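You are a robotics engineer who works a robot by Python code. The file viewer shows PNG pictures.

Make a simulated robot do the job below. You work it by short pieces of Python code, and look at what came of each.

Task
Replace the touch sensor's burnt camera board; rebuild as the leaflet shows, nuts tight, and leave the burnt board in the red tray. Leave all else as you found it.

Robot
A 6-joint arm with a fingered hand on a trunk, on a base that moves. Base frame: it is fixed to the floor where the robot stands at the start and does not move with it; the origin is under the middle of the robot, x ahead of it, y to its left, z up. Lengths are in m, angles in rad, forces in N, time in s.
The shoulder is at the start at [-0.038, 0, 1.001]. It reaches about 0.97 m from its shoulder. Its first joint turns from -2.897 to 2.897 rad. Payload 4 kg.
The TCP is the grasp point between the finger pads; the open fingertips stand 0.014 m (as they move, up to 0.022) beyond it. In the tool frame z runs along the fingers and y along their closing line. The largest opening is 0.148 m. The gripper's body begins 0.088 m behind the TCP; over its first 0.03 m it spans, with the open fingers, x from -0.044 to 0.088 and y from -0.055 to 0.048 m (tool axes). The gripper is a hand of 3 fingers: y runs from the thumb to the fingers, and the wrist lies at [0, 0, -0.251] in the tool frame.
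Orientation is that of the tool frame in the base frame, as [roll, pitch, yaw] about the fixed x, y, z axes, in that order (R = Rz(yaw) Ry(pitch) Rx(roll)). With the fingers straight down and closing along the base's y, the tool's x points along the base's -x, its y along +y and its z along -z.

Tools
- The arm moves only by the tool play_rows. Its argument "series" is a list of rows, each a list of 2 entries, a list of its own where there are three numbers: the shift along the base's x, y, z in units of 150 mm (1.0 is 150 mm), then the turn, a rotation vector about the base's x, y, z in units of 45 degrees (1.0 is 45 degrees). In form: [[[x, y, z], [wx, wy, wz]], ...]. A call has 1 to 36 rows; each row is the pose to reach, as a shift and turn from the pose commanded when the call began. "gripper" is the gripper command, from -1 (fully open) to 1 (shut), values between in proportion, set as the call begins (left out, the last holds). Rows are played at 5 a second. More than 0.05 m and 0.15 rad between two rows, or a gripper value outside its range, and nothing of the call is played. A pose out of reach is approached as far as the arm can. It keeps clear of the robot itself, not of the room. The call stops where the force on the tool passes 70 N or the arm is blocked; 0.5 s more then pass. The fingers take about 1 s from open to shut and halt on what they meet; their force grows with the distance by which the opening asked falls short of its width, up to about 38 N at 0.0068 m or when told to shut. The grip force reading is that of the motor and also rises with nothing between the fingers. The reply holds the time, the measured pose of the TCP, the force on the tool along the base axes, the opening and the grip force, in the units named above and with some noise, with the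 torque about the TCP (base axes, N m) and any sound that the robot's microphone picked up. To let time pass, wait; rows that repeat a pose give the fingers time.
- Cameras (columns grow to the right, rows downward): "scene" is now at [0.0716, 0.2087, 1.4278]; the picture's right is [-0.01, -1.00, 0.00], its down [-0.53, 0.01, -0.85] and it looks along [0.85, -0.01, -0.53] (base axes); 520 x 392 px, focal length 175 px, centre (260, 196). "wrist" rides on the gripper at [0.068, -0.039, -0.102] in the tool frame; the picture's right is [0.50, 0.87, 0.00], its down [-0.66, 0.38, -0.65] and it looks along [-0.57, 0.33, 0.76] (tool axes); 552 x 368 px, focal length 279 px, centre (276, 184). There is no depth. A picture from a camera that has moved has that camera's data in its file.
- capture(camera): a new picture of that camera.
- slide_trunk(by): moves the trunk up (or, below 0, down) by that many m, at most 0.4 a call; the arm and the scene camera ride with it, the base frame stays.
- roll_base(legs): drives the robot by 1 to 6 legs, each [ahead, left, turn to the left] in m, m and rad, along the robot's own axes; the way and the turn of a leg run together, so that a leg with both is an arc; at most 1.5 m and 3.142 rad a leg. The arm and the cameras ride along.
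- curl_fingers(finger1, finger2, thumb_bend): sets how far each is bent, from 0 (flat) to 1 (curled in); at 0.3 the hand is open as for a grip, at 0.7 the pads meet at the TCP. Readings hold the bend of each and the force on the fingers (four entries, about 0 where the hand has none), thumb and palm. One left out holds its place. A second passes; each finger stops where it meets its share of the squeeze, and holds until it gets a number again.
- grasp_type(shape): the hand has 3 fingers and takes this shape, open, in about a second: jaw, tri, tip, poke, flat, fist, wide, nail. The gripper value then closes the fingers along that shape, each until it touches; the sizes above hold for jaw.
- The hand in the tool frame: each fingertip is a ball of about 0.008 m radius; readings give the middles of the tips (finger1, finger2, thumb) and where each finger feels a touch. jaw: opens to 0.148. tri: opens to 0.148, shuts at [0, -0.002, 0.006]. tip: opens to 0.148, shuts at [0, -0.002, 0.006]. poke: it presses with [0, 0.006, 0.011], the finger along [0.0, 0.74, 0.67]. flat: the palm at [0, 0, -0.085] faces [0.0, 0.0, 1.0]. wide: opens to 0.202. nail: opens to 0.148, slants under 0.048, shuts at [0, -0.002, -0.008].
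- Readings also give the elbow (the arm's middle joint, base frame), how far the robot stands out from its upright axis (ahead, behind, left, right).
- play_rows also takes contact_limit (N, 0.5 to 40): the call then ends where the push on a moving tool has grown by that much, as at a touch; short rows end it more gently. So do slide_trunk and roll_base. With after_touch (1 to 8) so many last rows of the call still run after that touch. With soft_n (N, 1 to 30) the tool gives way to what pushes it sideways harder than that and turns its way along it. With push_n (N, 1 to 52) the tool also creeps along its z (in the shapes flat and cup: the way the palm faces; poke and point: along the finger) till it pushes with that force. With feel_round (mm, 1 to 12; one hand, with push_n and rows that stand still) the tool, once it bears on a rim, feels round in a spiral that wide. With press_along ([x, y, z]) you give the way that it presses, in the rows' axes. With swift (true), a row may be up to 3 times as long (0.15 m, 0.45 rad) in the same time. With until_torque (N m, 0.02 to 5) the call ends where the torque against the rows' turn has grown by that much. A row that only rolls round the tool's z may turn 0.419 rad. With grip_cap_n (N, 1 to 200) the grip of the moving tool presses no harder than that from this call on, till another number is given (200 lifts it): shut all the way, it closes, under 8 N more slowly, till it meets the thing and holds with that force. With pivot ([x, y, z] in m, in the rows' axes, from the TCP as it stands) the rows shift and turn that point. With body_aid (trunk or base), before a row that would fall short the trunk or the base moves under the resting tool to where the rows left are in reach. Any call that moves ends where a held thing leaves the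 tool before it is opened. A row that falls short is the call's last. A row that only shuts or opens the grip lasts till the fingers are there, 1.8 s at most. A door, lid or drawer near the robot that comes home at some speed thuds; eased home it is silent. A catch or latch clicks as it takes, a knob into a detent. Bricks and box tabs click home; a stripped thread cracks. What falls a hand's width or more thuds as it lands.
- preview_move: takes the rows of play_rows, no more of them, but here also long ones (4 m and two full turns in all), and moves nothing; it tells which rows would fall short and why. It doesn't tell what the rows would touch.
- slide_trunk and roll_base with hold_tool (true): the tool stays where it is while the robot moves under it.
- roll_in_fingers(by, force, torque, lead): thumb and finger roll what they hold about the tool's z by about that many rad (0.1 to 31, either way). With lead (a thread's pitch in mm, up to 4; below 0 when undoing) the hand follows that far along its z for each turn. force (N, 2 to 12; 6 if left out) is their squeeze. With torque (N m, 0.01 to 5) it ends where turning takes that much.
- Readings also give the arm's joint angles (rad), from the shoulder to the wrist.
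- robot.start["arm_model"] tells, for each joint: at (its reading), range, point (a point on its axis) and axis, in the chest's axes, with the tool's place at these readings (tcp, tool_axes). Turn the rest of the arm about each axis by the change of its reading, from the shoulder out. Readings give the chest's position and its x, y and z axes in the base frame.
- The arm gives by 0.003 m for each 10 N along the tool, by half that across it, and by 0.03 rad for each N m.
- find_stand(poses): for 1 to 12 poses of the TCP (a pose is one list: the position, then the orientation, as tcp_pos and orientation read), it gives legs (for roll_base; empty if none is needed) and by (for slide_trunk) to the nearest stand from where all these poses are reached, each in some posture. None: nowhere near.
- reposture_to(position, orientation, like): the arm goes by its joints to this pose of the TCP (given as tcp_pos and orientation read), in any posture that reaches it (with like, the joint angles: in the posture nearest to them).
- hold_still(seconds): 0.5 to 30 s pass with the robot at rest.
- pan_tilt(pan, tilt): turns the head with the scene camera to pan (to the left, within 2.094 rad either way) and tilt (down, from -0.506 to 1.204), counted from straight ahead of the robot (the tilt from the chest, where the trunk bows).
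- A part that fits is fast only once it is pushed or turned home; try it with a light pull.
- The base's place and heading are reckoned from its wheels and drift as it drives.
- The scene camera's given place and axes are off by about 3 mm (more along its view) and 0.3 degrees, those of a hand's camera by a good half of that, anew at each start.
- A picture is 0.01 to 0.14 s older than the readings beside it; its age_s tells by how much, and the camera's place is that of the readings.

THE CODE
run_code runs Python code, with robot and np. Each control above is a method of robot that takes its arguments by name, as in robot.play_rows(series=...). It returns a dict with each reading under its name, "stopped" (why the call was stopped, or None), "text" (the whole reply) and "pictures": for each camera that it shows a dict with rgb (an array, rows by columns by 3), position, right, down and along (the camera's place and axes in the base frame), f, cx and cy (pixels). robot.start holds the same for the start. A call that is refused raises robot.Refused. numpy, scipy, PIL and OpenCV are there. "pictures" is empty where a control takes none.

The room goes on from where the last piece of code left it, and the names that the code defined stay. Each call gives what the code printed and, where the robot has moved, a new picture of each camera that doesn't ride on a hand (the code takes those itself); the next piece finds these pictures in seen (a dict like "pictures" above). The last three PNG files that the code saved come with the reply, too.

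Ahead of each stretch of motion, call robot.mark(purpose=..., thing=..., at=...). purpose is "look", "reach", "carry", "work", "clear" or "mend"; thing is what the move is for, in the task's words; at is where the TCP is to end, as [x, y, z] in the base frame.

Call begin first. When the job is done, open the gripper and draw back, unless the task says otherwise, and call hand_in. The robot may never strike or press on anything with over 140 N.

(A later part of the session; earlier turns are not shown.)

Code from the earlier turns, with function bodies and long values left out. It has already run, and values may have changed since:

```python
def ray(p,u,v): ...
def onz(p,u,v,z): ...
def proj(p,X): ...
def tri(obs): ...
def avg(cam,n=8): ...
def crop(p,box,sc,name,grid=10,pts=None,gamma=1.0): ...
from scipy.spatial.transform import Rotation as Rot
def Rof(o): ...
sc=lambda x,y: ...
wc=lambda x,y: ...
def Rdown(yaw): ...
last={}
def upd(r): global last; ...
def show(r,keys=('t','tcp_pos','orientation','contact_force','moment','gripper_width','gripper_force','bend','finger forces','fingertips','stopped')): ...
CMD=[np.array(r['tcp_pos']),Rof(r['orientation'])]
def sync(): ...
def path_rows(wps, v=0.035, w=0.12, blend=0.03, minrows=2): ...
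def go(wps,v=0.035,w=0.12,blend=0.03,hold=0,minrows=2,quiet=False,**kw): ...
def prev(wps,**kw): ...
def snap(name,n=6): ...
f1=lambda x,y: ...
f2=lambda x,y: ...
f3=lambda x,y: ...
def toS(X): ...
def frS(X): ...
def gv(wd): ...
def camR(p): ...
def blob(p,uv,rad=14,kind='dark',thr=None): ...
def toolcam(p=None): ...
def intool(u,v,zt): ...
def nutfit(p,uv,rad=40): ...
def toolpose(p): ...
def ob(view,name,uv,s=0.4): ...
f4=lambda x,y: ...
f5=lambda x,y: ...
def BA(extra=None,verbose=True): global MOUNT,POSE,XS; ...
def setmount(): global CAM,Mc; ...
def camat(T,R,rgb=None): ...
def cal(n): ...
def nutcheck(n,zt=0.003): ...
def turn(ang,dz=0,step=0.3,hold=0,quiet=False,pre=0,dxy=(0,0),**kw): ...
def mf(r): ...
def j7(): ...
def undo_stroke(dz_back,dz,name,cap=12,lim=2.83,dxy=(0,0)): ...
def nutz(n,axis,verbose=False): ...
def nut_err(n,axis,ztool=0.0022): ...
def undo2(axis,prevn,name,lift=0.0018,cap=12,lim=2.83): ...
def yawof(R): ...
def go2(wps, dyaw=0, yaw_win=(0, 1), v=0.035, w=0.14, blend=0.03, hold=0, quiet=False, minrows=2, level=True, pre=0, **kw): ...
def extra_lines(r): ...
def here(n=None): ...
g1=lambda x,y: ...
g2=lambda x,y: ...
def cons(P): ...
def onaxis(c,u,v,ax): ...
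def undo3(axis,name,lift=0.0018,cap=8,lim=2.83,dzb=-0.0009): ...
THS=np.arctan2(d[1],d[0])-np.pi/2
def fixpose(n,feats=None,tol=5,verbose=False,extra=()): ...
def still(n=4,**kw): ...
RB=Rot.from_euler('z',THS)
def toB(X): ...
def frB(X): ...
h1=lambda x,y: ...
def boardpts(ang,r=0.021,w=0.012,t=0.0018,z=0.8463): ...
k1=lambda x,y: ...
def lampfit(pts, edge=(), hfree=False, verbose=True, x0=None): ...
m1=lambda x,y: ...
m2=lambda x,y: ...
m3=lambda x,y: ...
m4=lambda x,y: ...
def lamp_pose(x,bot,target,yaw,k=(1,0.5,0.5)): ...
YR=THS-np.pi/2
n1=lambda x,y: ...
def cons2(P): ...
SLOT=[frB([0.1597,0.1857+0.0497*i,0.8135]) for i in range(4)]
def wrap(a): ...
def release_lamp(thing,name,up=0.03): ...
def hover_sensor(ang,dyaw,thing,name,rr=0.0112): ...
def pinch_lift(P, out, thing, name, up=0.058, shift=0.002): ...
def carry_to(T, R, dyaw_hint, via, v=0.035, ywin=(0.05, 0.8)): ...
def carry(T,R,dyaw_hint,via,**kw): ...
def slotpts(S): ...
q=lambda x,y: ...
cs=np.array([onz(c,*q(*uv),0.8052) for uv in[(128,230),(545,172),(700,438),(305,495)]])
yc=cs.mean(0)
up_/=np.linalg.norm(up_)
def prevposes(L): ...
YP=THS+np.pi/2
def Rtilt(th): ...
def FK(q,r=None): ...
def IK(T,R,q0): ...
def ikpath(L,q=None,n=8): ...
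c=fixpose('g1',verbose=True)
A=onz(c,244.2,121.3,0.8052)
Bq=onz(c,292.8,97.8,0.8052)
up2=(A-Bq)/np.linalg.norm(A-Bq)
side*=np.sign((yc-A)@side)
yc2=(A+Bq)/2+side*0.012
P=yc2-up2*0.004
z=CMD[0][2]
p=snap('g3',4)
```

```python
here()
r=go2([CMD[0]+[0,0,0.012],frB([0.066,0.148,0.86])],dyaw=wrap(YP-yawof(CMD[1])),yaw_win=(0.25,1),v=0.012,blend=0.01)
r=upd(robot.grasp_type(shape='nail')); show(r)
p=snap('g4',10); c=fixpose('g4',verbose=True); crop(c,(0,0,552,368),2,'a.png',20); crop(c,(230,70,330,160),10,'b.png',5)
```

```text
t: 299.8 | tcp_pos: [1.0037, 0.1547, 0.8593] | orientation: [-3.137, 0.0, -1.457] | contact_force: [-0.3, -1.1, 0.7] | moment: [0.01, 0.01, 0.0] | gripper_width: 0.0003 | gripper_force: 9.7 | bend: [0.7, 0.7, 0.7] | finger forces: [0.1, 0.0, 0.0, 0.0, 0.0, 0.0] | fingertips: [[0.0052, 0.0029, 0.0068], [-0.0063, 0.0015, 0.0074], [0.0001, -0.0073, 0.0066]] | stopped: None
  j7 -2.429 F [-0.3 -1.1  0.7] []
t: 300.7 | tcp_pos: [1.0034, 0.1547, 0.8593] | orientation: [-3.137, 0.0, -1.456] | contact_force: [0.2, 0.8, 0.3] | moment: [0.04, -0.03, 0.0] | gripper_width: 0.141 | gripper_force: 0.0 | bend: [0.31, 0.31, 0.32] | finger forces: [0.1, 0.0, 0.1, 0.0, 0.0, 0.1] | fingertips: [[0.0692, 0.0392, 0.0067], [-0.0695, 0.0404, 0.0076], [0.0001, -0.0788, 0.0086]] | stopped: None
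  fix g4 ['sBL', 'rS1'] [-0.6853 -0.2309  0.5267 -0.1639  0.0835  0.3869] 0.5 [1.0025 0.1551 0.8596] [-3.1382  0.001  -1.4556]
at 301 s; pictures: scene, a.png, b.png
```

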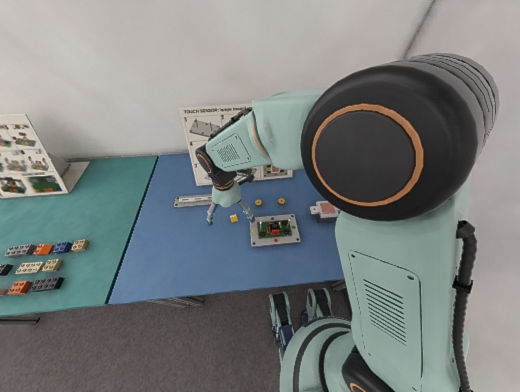

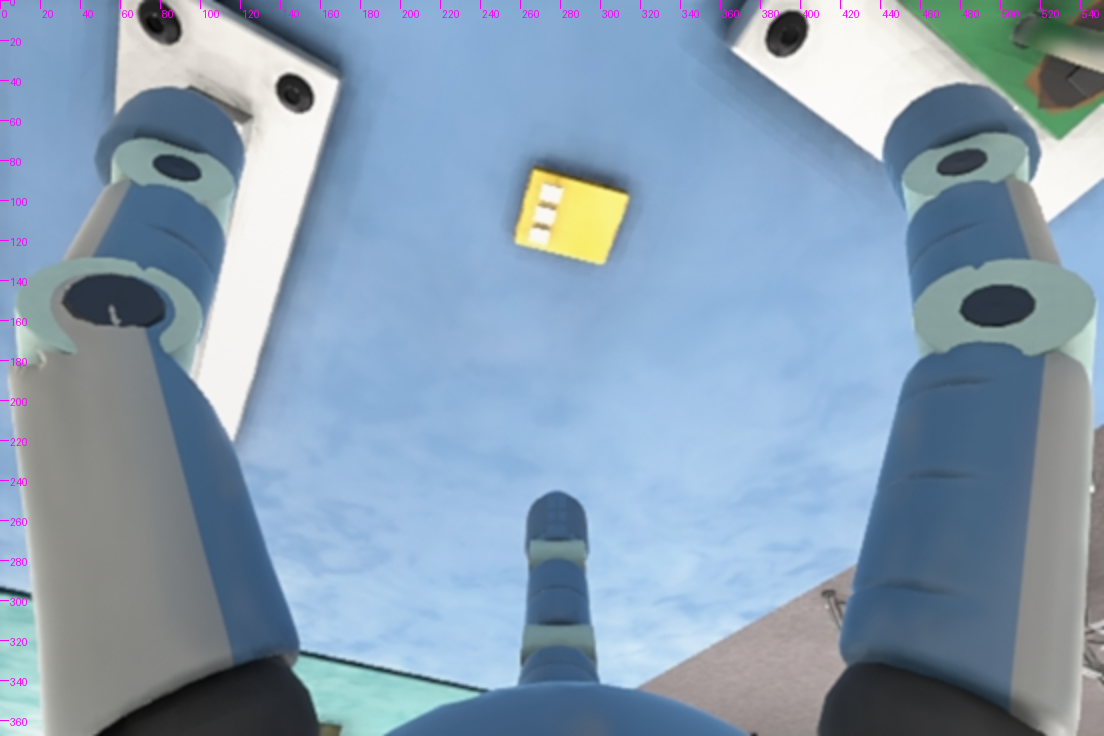

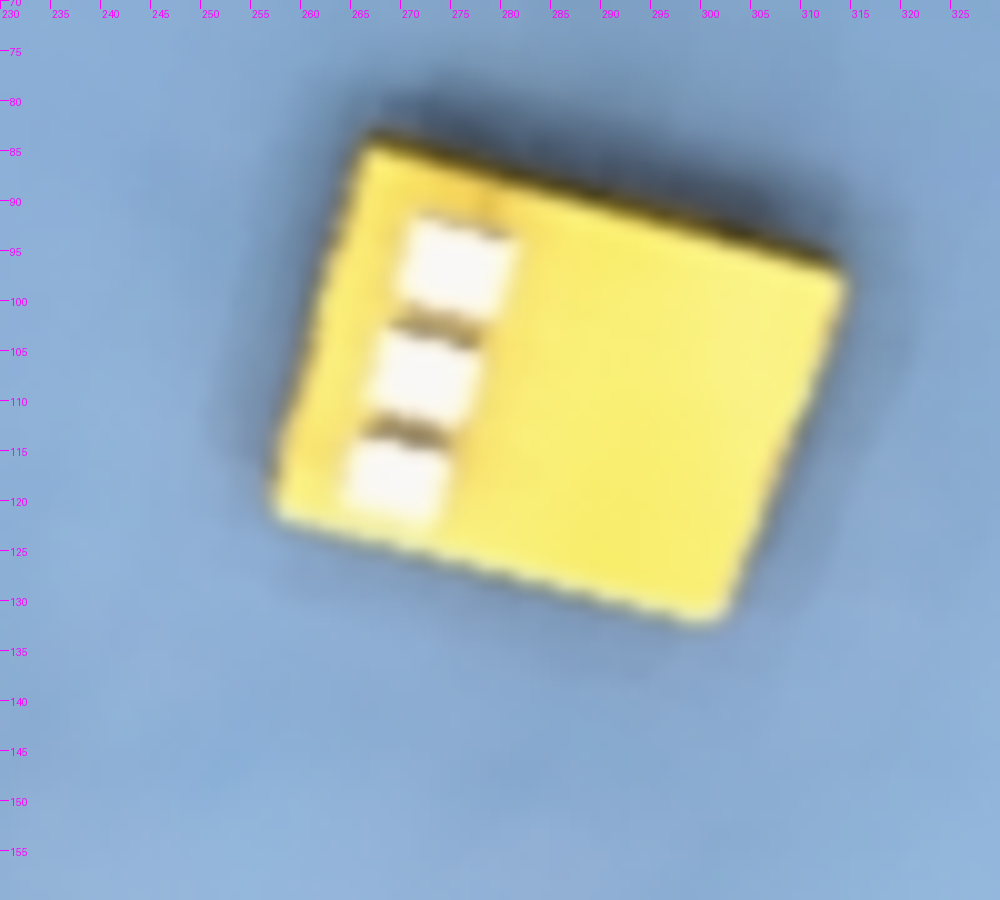

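```python
q=lambda x,y:(230+x/10,70+y/10)
cs=np.array([onz(c,*q(*uv),0.8052) for uv in[(364,145),(851,274),(722,631),(271,517)]])
print(toB(cs)); yc=cs.mean(0); dn=(cs[1]+cs[2]-cs[0]-cs[3]); print(np.linalg.norm(dn)/2,np.linalg.norm(cs[0]-cs[3]),np.linalg.norm(cs[1]-cs[2])); dn/=np.linalg.norm(dn)
yawp=np.arctan2(dn[1],dn[0])-np.pi/2; print(wrap(yawp-YP))
here('g4'); P=yc-dn*0.007
robot.mark(purpose='mend',thing='yellow lamp board',at=[P[0],P[1],0.812])
r=go2([[P[0],P[1],0.845],[P[0],P[1],0.828]],dyaw=wrap(yawp-yawof(CMD[1])),v=0.008,blend=0.01,hold=3,gripper=gv(0.034))
p=snap('g5',8); c=fixpose('g5',verbose=True); crop(c,(140,60,420,260),4.5,'a.png',10,pts=[POSE['g5'][0]+POSE['g5'][1].apply(t) for t in p['tips']]+list(cs))
```

```text
[[0.0805 0.1363 0.8052]
 [0.0521 0.1286 0.8052]
 [0.0454 0.1524 0.8052]
 [0.0743 0.1598 0.8052]]
0.02961045476563014 0.024308827874040165 0.02469518061892405
0.2553688292103127
t: 303.1 | tcp_pos: [1.0082, 0.1538, 0.8266] | orientation: [-3.14, 0.001, -1.199] | contact_force: [-0.2, 1.1, 1.0] | moment: [0.03, -0.01, -0.01] | gripper_width: 0.0349 | gripper_force: 0.1 | bend: [0.67, 0.67, 0.52] | finger forces: [0.1, 0.0, 0.0, 0.1, 0.1, 0.0] | fingertips: [[0.0201, 0.0125, -0.0087], [-0.0206, 0.012, -0.0084], [-0.0004, -0.0298, -0.0058]] | stopped: None
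  j7 -2.695 F [ 0.04 -0.12 -0.11] []
  fix g5 ['sBL', 'rS1'] [-0.4525 -0.5775  1.0213 -0.3165 -0.0423  0.25  ] 0.6 [1.0071 0.1531 0.8279] [-3.1414  0.001  -1.1978]
at 303 s; pictures: scene, a.png
```

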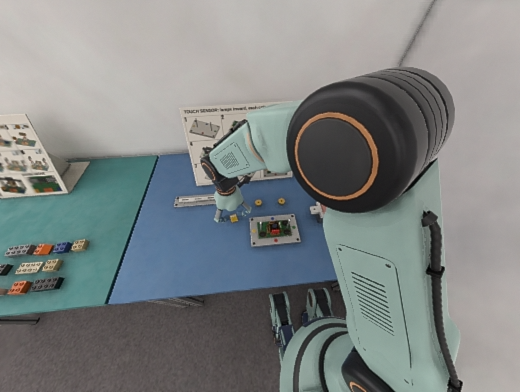

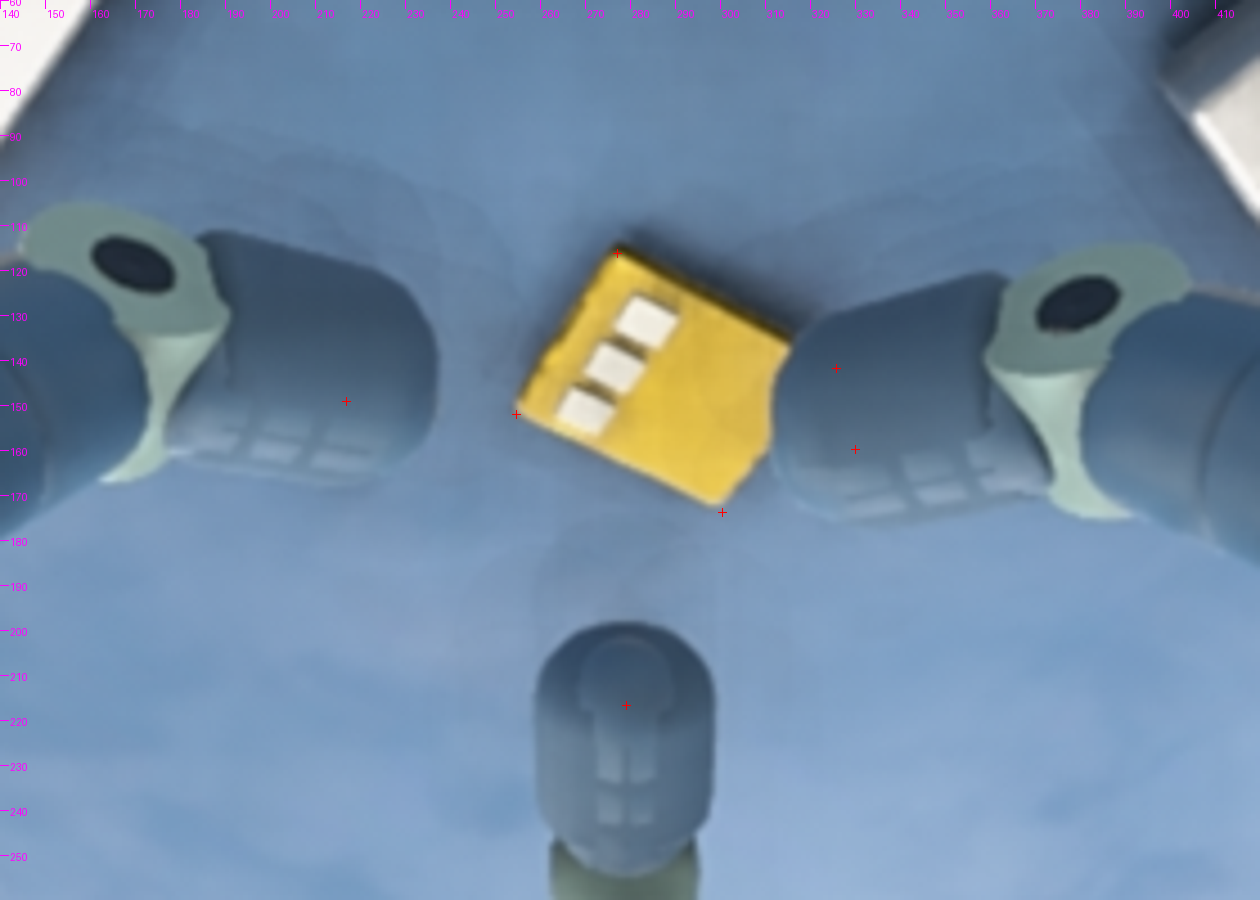

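```python
cs=np.array([onz(c,*uv,0.8052) for uv in[(277,115.5),(254.5,150.3),(299.7,172.3)]]); yc=(cs[0]+cs[2])/2; print(toB(yc))
here('g5'); P=yc-dn*0.007; print(toB(P),toB(CMD[0]))
r=go2([[P[0],P[1],0.82],[P[0],P[1],0.809]],v=0.005,blend=0.004,hold=2,gripper=gv(0.044))
r=go2([[P[0],P[1],0.798]],v=0.002,contact_limit=3)
p=snap('g6',8); c=fixpose('g6',verbose=True); crop(c,(140,60,420,260),4.5,'a.png',10,pts=[POSE['g6'][0]+POSE['g6'][1].apply(t) for t in p['tips']])
```

```text
[0.0638 0.144  0.8052]
[0.0706 0.1458 0.8052] [0.0695 0.1461 0.8279]
t: 304.6 | tcp_pos: [1.0097, 0.1534, 0.8085] | orientation: [-3.14, 0.001, -1.199] | contact_force: [0.1, 0.0, -1.0] | moment: [0.0, 0.01, 0.01] | gripper_width: 0.0462 | gripper_force: 0.0 | bend: [0.62, 0.62, 0.51] | finger forces: [0.0, 0.0, 0.0, 0.1, 0.0, 0.0] | fingertips: [[0.026, 0.0145, -0.0081], [-0.0259, 0.0155, -0.0084], [-0.0013, -0.0294, -0.0084]] | stopped: None
  j7 -2.693 F [-0.1  -0.05 -0.17] []
t: 306.6 | tcp_pos: [1.0097, 0.1529, 0.7986] | orientation: [-3.14, 0.0, -1.199] | contact_force: [0.0, -0.4, 1.2] | moment: [-0.01, 0.01, 0.0] | gripper_width: 0.0367 | gripper_force: 9.1 | bend: [0.69, 0.69, 0.54] | finger forces: [1.3, 1.3, 0.0, 0.0, 0.0, 0.0] | fingertips: [[0.0186, 0.0113, -0.011], [-0.0191, 0.0108, -0.0109], [0.0001, -0.0235, -0.0099]] | stopped: stopped in row 7: the force on the tool changed by as much as was asked; the commanded pose now lies on the row's line, as far along as the tool got
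  j7 -2.691 F [ 0.  -0.4  1.2] ['touch: [[0.0119, 0.0122, -0.0046], [-0.0123, 0.0114, -0.0038], -]', "stopped in row 7: the force on the tool changed by as much as was asked; the commanded pose now lies on the row's line, as far along as the tool got"]
  fix g6 ['sBL', 'rS1'] [-0.6538  0.2219  0.9555 -0.2851 -0.1296 -0.0463] 0.2 [1.0084 0.1531 0.8005] [ 3.1413 -0.0003 -1.1985]
at 307 s; pictures: scene, a.png
```

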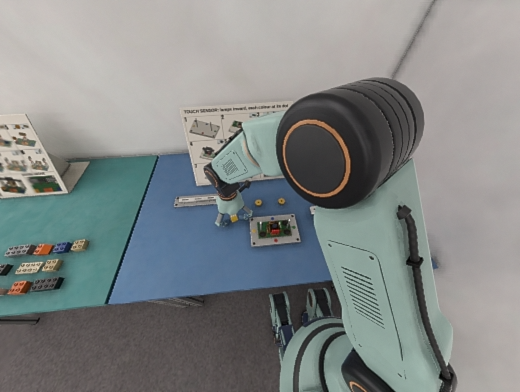

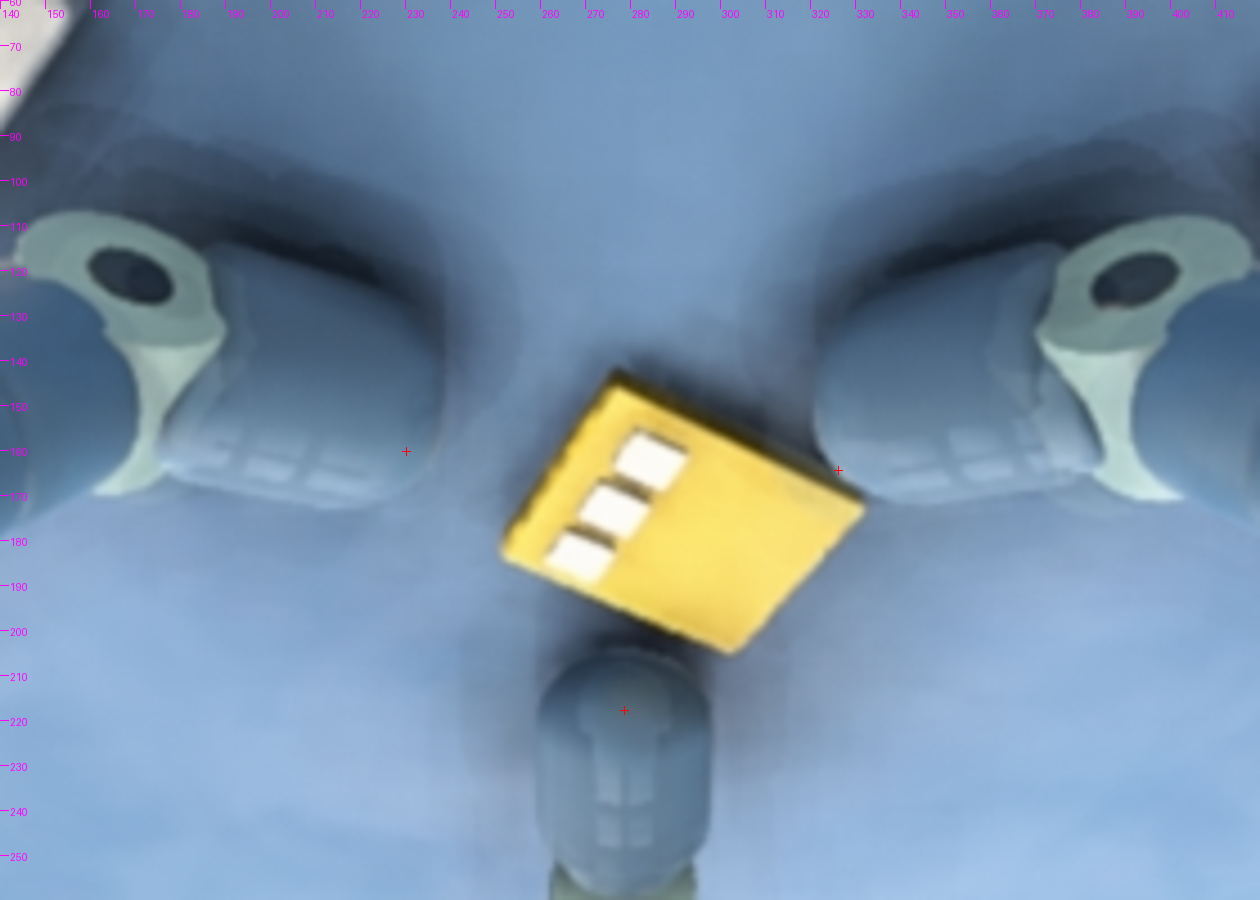

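```python
r=still(8,gripper=1,grip_cap_n=5,push_n=3); sync()
p=snap('g7',8); c=fixpose('g7',verbose=True); crop(c,(180,90,390,260),6,'a.png',10,pts=[POSE['g7'][0]+POSE['g7'][1].apply(t) for t in p['tips']])
```

```text
t: 310.6 | tcp_pos: [1.0095, 0.1526, 0.7985] | orientation: [-3.14, 0.001, -1.199] | contact_force: [0.1, -0.1, 2.2] | moment: [0.01, 0.01, -0.02] | gripper_width: 0.0223 | gripper_force: 4.8 | bend: [0.69, 0.68, 0.6] | finger forces: [4.8, 4.4, 0.1, 0.0, 2.3, 0.1] | fingertips: [[0.0178, 0.0104, -0.0092], [-0.0188, 0.0102, -0.0071], [0.0002, -0.0155, -0.0088]] | stopped: None
  F [-0.63 -0.29  2.68] ['touch: [[0.0131, 0.0108, -0.0013], [-0.013, 0.0104, -0.0002], [0.0022, -0.0086, -0.0032]]']
  fix g7 ['sBL', 'yellow', 'rS1'] [-0.7314  0.3022  0.5875  0.2824 -0.9668 -1.3279] 6.2 [1.008  0.1528 0.7999] [-3.1408  0.0005 -1.1997]
at 311 s; pictures: scene, a.png
```

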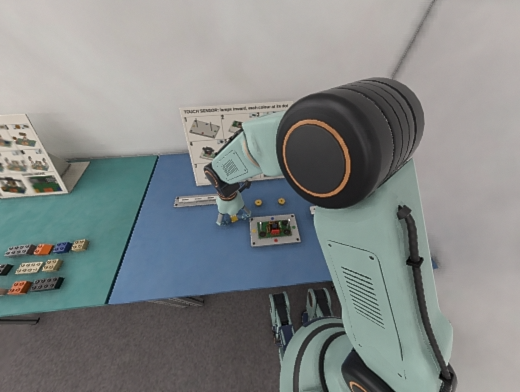

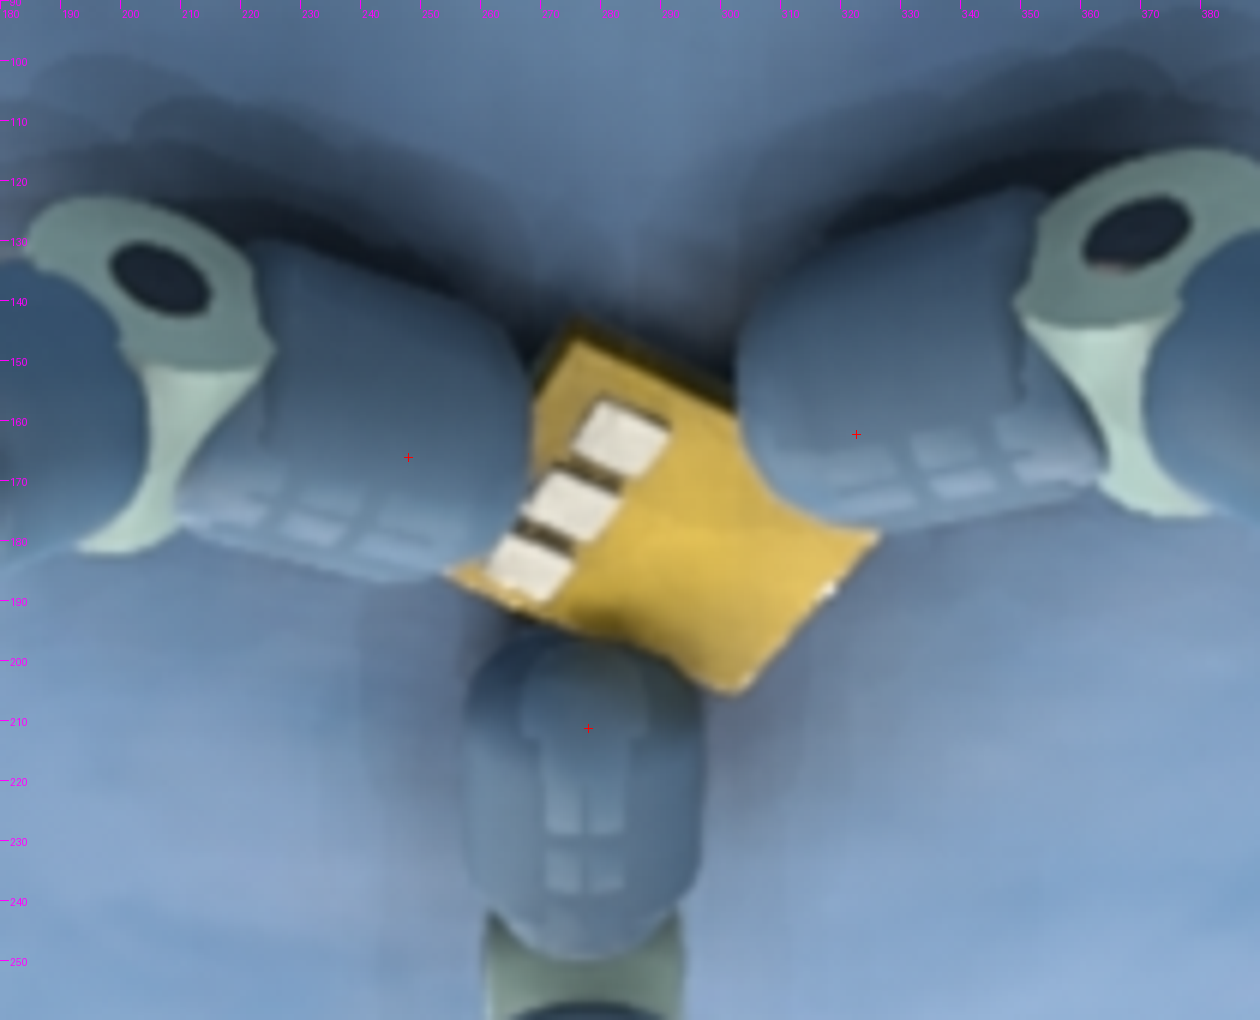

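```python
here()
r=go2([CMD[0]+[0,0,0.02]],v=0.007,hold=2,level=False)
p=snap('g8',8); c=fixpose('g8',feats=['sBL','rS1','rS2'],verbose=True); crop(c,(220,120,360,230),9,'a.png',5)
```

```text
t: 311.9 | tcp_pos: [1.0092, 0.1522, 0.8174] | orientation: [-3.14, 0.001, -1.199] | contact_force: [-0.6, 0.4, -0.3] | moment: [0.02, 0.01, 0.0] | gripper_width: 0.0219 | gripper_force: 4.6 | bend: [0.68, 0.68, 0.6] | finger forces: [3.9, 4.2, 0.1, 0.0, 1.4, 0.0] | fingertips: [[0.0178, 0.0104, -0.0092], [-0.0191, 0.0101, -0.0091], [0.0002, -0.0155, -0.0088]] | stopped: None
  j7 -2.695 F [-0.12  0.54  0.07] ['touch: [[0.0122, 0.0113, -0.0004], [-0.0122, 0.0103, -0.0013], [0.0019, -0.009, -0.0032]]']
  fix g8 ['sBL', 'rS1'] [-0.1668  0.3186  1.3885 -0.1907 -0.1879  0.1243] 0.3 [1.008  0.1529 0.8189] [-3.1408  0.0011 -1.1978]
at 312 s; pictures: scene, a.png
```

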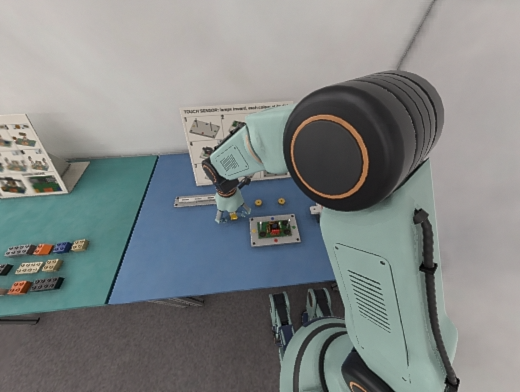

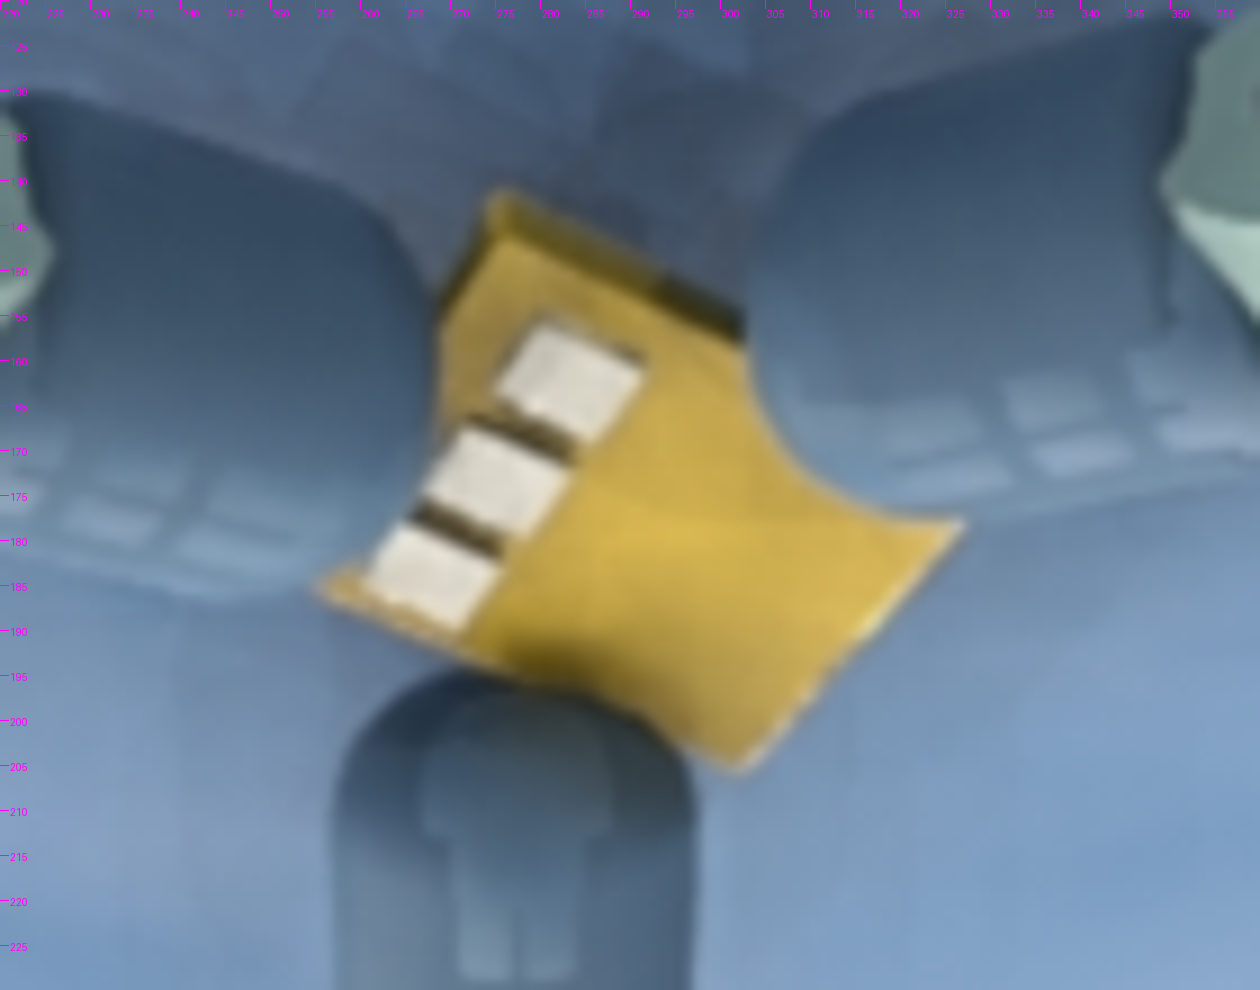

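```python
q=lambda x,y:(220+x/9,120+y/9); tc=toolcam()
for zt in(-0.003,-0.005,-0.007):
    Pq=np.array([onz(tc,*q(*uv),zt) for uv in[(505,238),(312,590),(742,779),(968,522)]]); print(zt,(Pq[:,:2]*1000).round(1).tolist(),np.linalg.norm(Pq[0]-Pq[1]),np.linalg.norm(Pq[2]-Pq[1]))
# finger joints from their side discs
def disc(u,v,which):
    er=np.array([0.866,0.5,0]) if which==1 else np.array([0,-1.,0]); n=np.array([0.5,-0.866,0]) if which==1 else np.array([1.,0,0])
    o,d=ray(tc,u,v); t=(0.0105-o@n)/(d@n); X=o+t*d; return round(X@er,4),round(X[2],4)
print('nail DIP',disc(369.5,128.5,1)); print('pinch DIP',disc(349.5,128.5,1),'PIP',disc(416,163,1)); print('thumb open DIP',disc(77.5,80.5,0),'PIP',disc(58,150,0))
print('leaflet',toB(onz(cal('f3'),438,64,0.8015)),toB(onz(cal('f3'),217.5,311,0.8015)))
Pl=frB([0.1597,0.318,0.815])
def Rt(yaw,th): return Rdown(yaw)*Rot.from_euler('x',th)
qq=ikpath([(frB([0.12,0.25,0.87]),Rdown(THS+0.9)),(Pl,Rdown(THS)),(Pl+[0,0,0.06],Rdown(THS-1.5)),(Pl+[0,0,0.06],Rdown(THS-3.0)),(Pl+[0,0,0.05],Rt(THS-np.pi,0.5)),(Pl+[0,0,0.008],Rt(THS-np.pi,1.03)),(Pl+[0,0,0.06],Rt(THS-np.pi,1.03)),(SLOT[2]+[0,0,0.07],Rt(THS-2.3,0.3)),(SLOT[1]+[0,0,0.03],Rt(YR,-0.35))])
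```

```text
-0.003 [[11.4, -8.3], [-12.7, -6.2], [-13.2, 21.4], [8.3, 21.0]] 0.02422587931414516 0.02752265051825529
-0.005 [[12.6, -9.0], [-11.1, -6.9], [-11.6, 20.1], [9.5, 19.8]] 0.0237400510105927 0.02697070842207123
-0.007 [[13.7, -9.6], [-9.5, -7.6], [-10.0, 18.9], [10.7, 18.5]] 0.02325422270704024 0.026418766325887164
nail DIP (np.float64(0.042), np.float64(-0.0162))
pinch DIP (np.float64(0.0358), np.float64(-0.0108)) PIP (np.float64(0.0487), np.float64(-0.041))
thumb open DIP (np.float64(0.0773), np.float64(-0.0183)) PIP (np.float64(0.0669), np.float64(-0.0481))
leaflet [0.2374 0.302  0.8015] [ 0.2466 -0.1185  0.8015]
[-0.71  0.6   1.31 -0.14  1.09 -1.7 ] err 0.0000 
[-0.74  0.9   0.89 -0.14  1.21 -0.79] err 0.0000 
[-0.75  0.85  0.81 -0.14  1.33  0.7 ] err 0.0000 
[-0.75  0.85  0.81 -0.14  1.33  2.2 ] err 0.0000 
[-0.59  0.63  1.33  0.44  0.79  1.86] err 0.0000 
[-0.42  0.73  1.56  1.46  0.84  0.81] err 0.0000 
[-0.43  0.63  1.57  1.39  0.85  0.93] err 0.0000 
[-0.6   0.81  0.86  0.18  1.38  1.28] err 0.0000 
[-0.73  0.54  1.56 -0.57  0.7   1.11] err 0.0000
at 312 s; pictures: none, as the robot has not moved
```

```python
here('g8')
robot.mark(purpose='mend',thing='yellow lamp board',at=list(frB([0.1597,0.3185,0.812])))
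x=CMD[0]; Pl=frB([0.1597,0.3185,0])
r=go2([[x[0],x[1],0.865],[Pl[0],Pl[1],0.865],[Pl[0],Pl[1],0.824]],dyaw=wrap(THS-yawof(CMD[1])),yaw_win=(0.05,0.8),v=lambda s,L:np.minimum(0.025,0.008+0.4*(L-s)),hold=1)
p=snap('g9',8); c=fixpose('g9',verbose=True)
barpts=[frB([0.1597+a*0.0078,y,0.8135]) for a in(-1,1) for y in(0.26,0.28,0.30,0.32,0.34,0.36)]
crop(c,(0,0,552,368),2.5,'a.png',20,pts=barpts+slotpts(SLOT[2])+slotpts(SLOT[3]))
```

```text
t: 313.5 | tcp_pos: [1.0165, 0.1706, 0.8651] | orientation: [3.14, 0.003, -1.644] | contact_force: [-0.3, -0.3, 0.3] | moment: [0.0, -0.04, 0.0] | gripper_width: 0.0078 | gripper_force: 0.0 | bend: [0.72, 0.72, 0.63] | finger forces: [0.1, 0.1, 0.0, 0.0, 0.0, 0.0] | fingertips: [[0.0119, 0.0072, -0.0079], [-0.0128, 0.0081, -0.0083], [0.0003, -0.0101, -0.0079]] | stopped: stopped in row 6: the held thing left the tool; the commanded pose is now the measured one
  j7 -2.25 F [-0.3 -0.3  0.3] ['heard: thud', 'stopped in row 6: the held thing left the tool; the commanded pose is now the measured one']
  fix g9 ['rS1', 'rS2'] [-0.2421  0.6297  0.1525  0.2703  0.0579  0.271 ] 0.4 [1.0162 0.1718 0.8648] [ 3.1398  0.0032 -1.6431]
at 314 s; pictures: scene, a.png
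```

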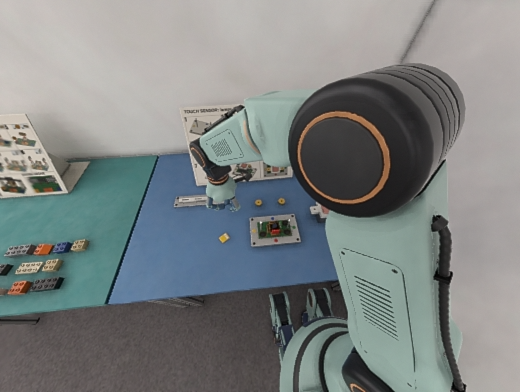

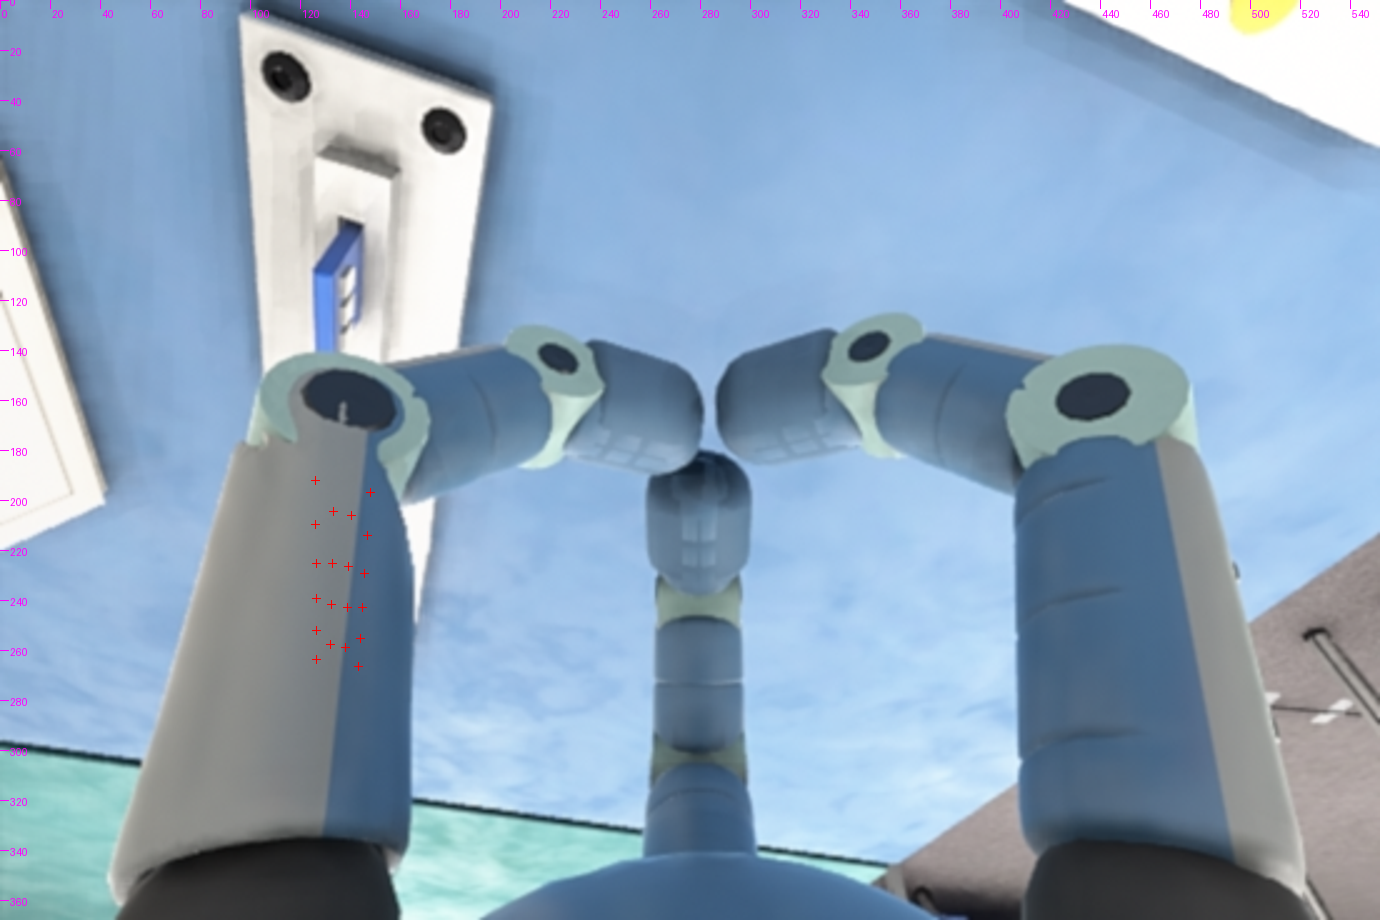

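```python
s5=avg('scene',16); crop(s5,(205,222,265,255),20,'a.png',5)
print(toB(onz(s5,224,238,0.805)), toB(onz(s5,252.1,219.3,0.813)), toB(XS['sBL']), toB(onz(s5,254,243.3,0.813)), toB(XS['sFL']))
```

```text
[-0.0116  0.1771  0.805 ] [0.0486 0.0731 0.813 ] [0.0456 0.0758 0.8125] [-0.044   0.0731  0.813 ] [-0.046   0.0758  0.8125]
at 314 s; pictures: a.png
```

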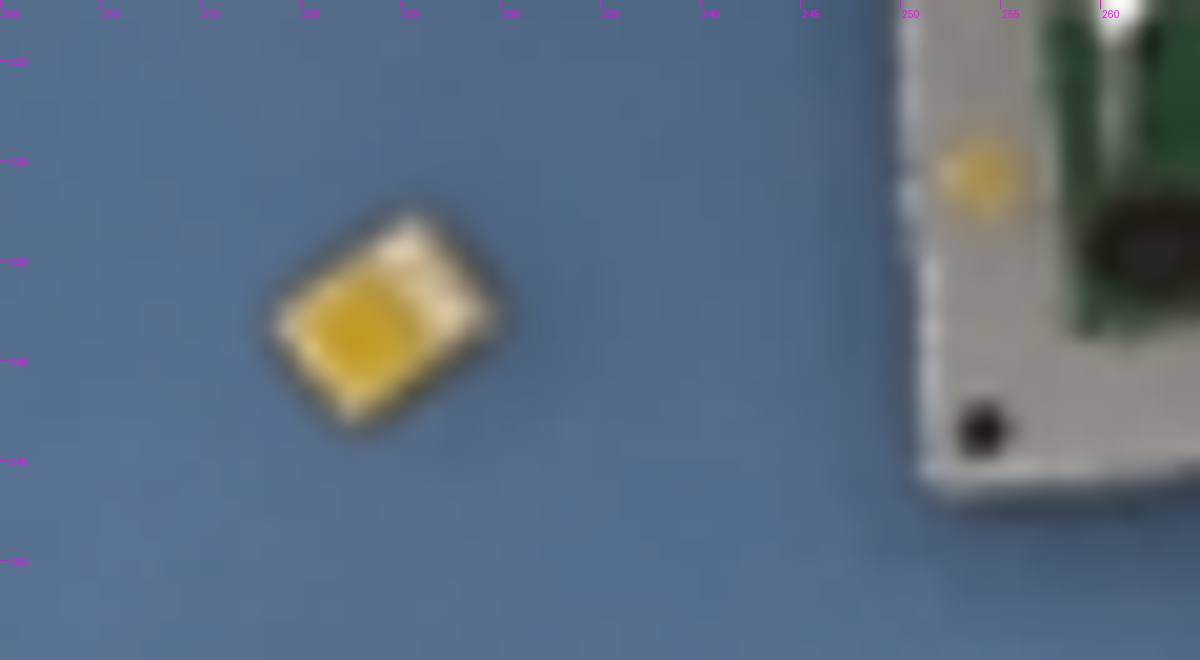

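```python
q=lambda x,y:(205+x/20,222+y/20)
cs=np.array([onz(s5,*q(*uv),0.805) for uv in[(412,212),(500,318),(352,428),(272,322)]])+RB.apply([-0.0025,0.0027,0])
yc=cs.mean(0); up_=cs[0]+cs[1]-cs[2]-cs[3]; up_/=np.linalg.norm(up_); a=np.arctan2(up_[1],up_[0]); print(toB(yc),np.degrees(a-THS))
here('g9'); yawp=a      # top end toward the tool's -x
robot.mark(purpose='mend',thing='yellow lamp board',at=[yc[0],yc[1],0.8])
r=go2([[yc[0],yc[1],0.862],[yc[0],yc[1],0.83]],dyaw=wrap(yawp-yawof(CMD[1])),yaw_win=(0,0.85),v=0.02,hold=2,gripper=gv(0.045))
p=snap('h1',8); c=fixpose('h1',verbose=True); crop(c,(220,90,350,200),9,'a.png',5); crop(c,(0,0,552,368),2,'b.png',20)
```

```text
[-0.014   0.1791  0.805 ] -53.97260630851384
t: 317.9 | tcp_pos: [0.9214, 0.1749, 0.8293] | orientation: [-3.141, 0.006, 2.313] | contact_force: [0.6, 0.3, 0.1] | moment: [-0.03, 0.0, 0.02] | gripper_width: 0.0466 | gripper_force: 0.1 | bend: [0.62, 0.61, 0.5] | finger forces: [0.0, 0.0, 0.1, 0.0, 0.0, 0.0] | fingertips: [[0.0267, 0.0156, -0.0083], [-0.027, 0.0145, -0.0087], [0.0004, -0.0306, -0.0075]] | stopped: None
  j7 0.298 F [-0.15 -0.09  0.1 ] []
  fix h1 ['sBL', 'yellow', 'rS1', 'rS2'] [-0.0035  0.14    1.3371 -1.1511  0.4175  2.1435] 1.2 [0.9204 0.1751 0.8304] [-3.1397  0.0064  2.3165]
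at 318 s; pictures: scene, a.png, b.png
```

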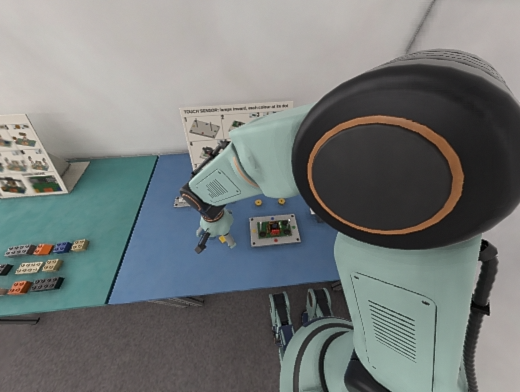

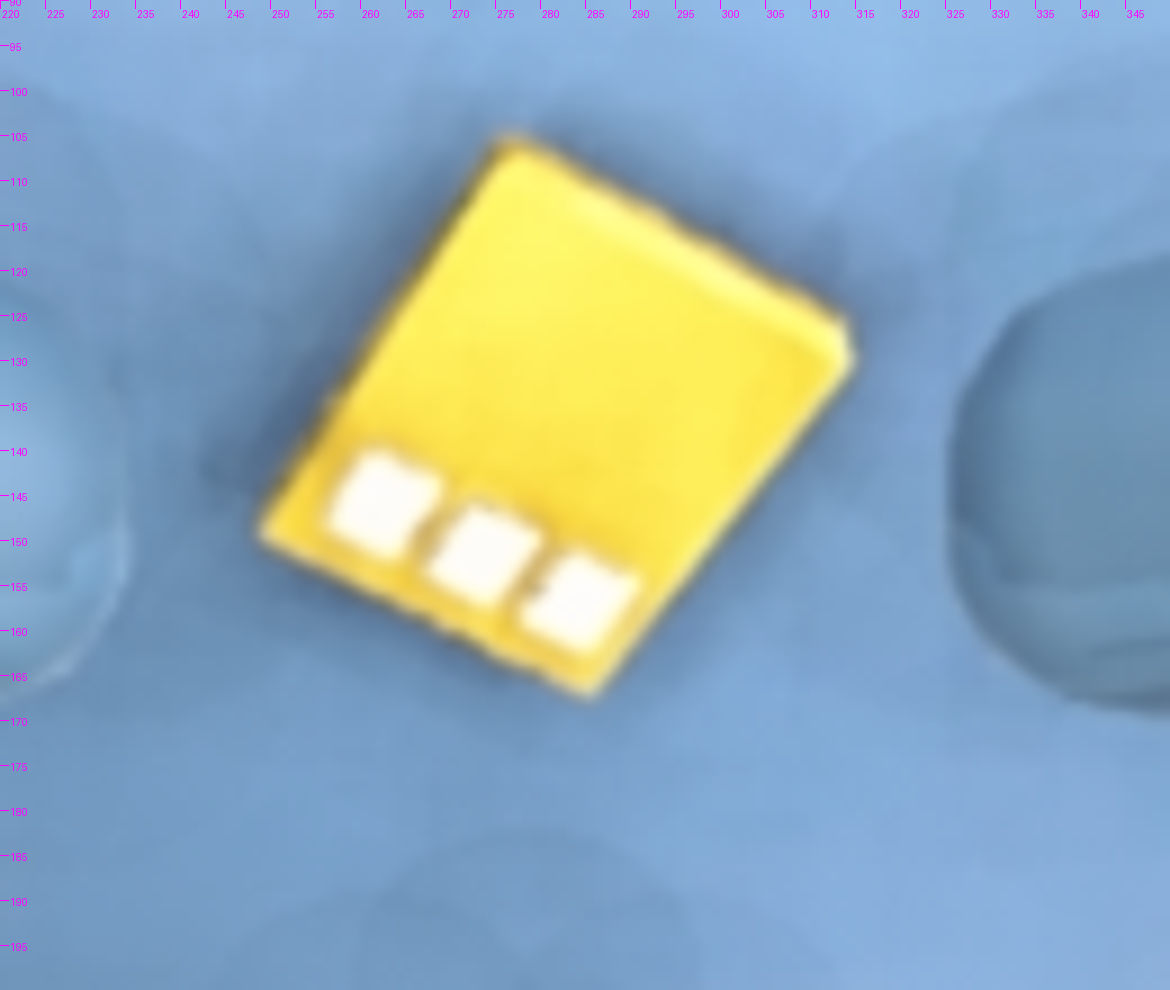

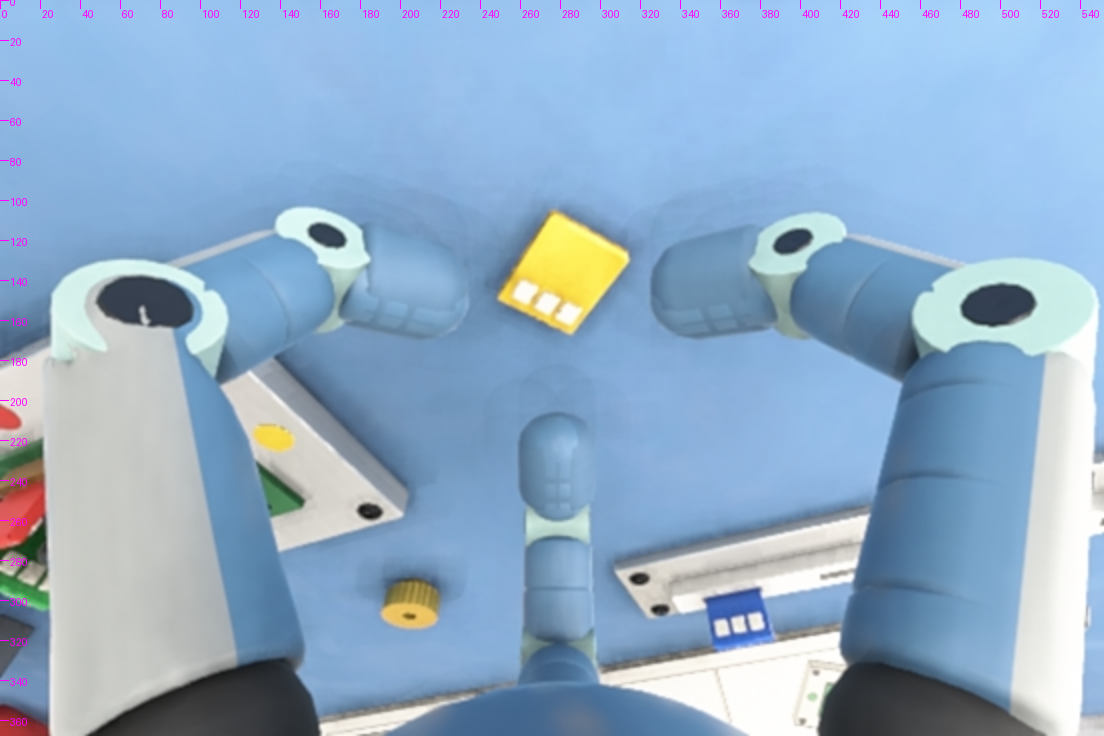

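```python
q=lambda x,y:(220+x/9,90+y/9)
cs=np.array([onz(c,*q(*uv),0.8052) for uv in[(258,537),(592,702),(857,362),(510,165)]]); yc=cs.mean(0); up_=cs[0]+cs[1]-cs[2]-cs[3]; print(np.linalg.norm(up_)/2,np.linalg.norm(cs[0]-cs[1])); up_/=np.linalg.norm(up_)
yawp=np.arctan2(up_[1],up_[0]); print(toB(yc),np.degrees(yawp-THS))
here('h1'); P=yc+Rdown(yawp).apply([0,0.0052,0])
r=go2([[P[0],P[1],0.818],[P[0],P[1],0.804]],dyaw=wrap(yawp-yawof(CMD[1])),yaw_win=(0,0.6),v=0.007,blend=0.004)
r=still(3,push_n=3)
r=still(8,gripper=1,grip_cap_n=4,push_n=3); sync()
p=snap('h2',4); crop(p,(200,110,380,250),7,'a.png',10)
```

```text
0.0288128482001819 0.024207399047085815
[-0.0131  0.1787  0.8052] -55.28035831164731
t: 319.4 | tcp_pos: [0.9253, 0.1799, 0.8036] | orientation: [3.14, -0.001, 2.288] | contact_force: [-0.7, 0.5, 0.5] | moment: [0.03, -0.01, -0.01] | gripper_width: 0.0466 | gripper_force: 0.1 | bend: [0.62, 0.61, 0.5] | finger forces: [0.0, 0.0, 0.0, 0.1, 0.0, 0.0] | fingertips: [[0.0267, 0.0156, -0.0083], [-0.027, 0.0145, -0.0087], [0.0004, -0.0306, -0.0075]] | stopped: None
  j7 0.321 F [-0.7  0.5  0.5] []
t: 320.3 | tcp_pos: [0.9258, 0.1805, 0.7998] | orientation: [3.138, -0.001, 2.288] | contact_force: [-0.5, -0.6, 0.1] | moment: [-0.02, -0.04, 0.0] | gripper_width: 0.0466 | gripper_force: 0.0 | bend: [0.62, 0.62, 0.5] | finger forces: [0.2, 1.1, 0.1, 0.1, 0.1, 0.0] | fingertips: [[0.0267, 0.0156, -0.0083], [-0.027, 0.0145, -0.0087], [0.0004, -0.0306, -0.0075]] | stopped: None
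  F [0.15 0.05 0.  ] ['touch: [-, [-0.0231, 0.0133, -0.0004], -]']
t: 323.1 | tcp_pos: [0.9256, 0.1805, 0.7997] | orientation: [3.14, -0.001, 2.288] | contact_force: [0.1, -0.8, 5.6] | moment: [-0.02, 0.03, -0.01] | gripper_width: 0.0276 | gripper_force: 3.9 | bend: [0.69, 0.69, 0.55] | finger forces: [3.8, 4.7, 0.0, 0.1, 6.3, 0.1] | fingertips: [[0.0175, 0.0103, -0.008], [-0.018, 0.01, -0.0082], [-0.0003, -0.0226, -0.0078]] | stopped: None
  F [-0.17 -0.07  3.05] ['touch: [[0.0148, 0.0052, -0.0022], [-0.0149, 0.0061, -0.0016], [0.0017, -0.0183, -0.0031]]']
at 323 s; pictures: scene, a.png
```

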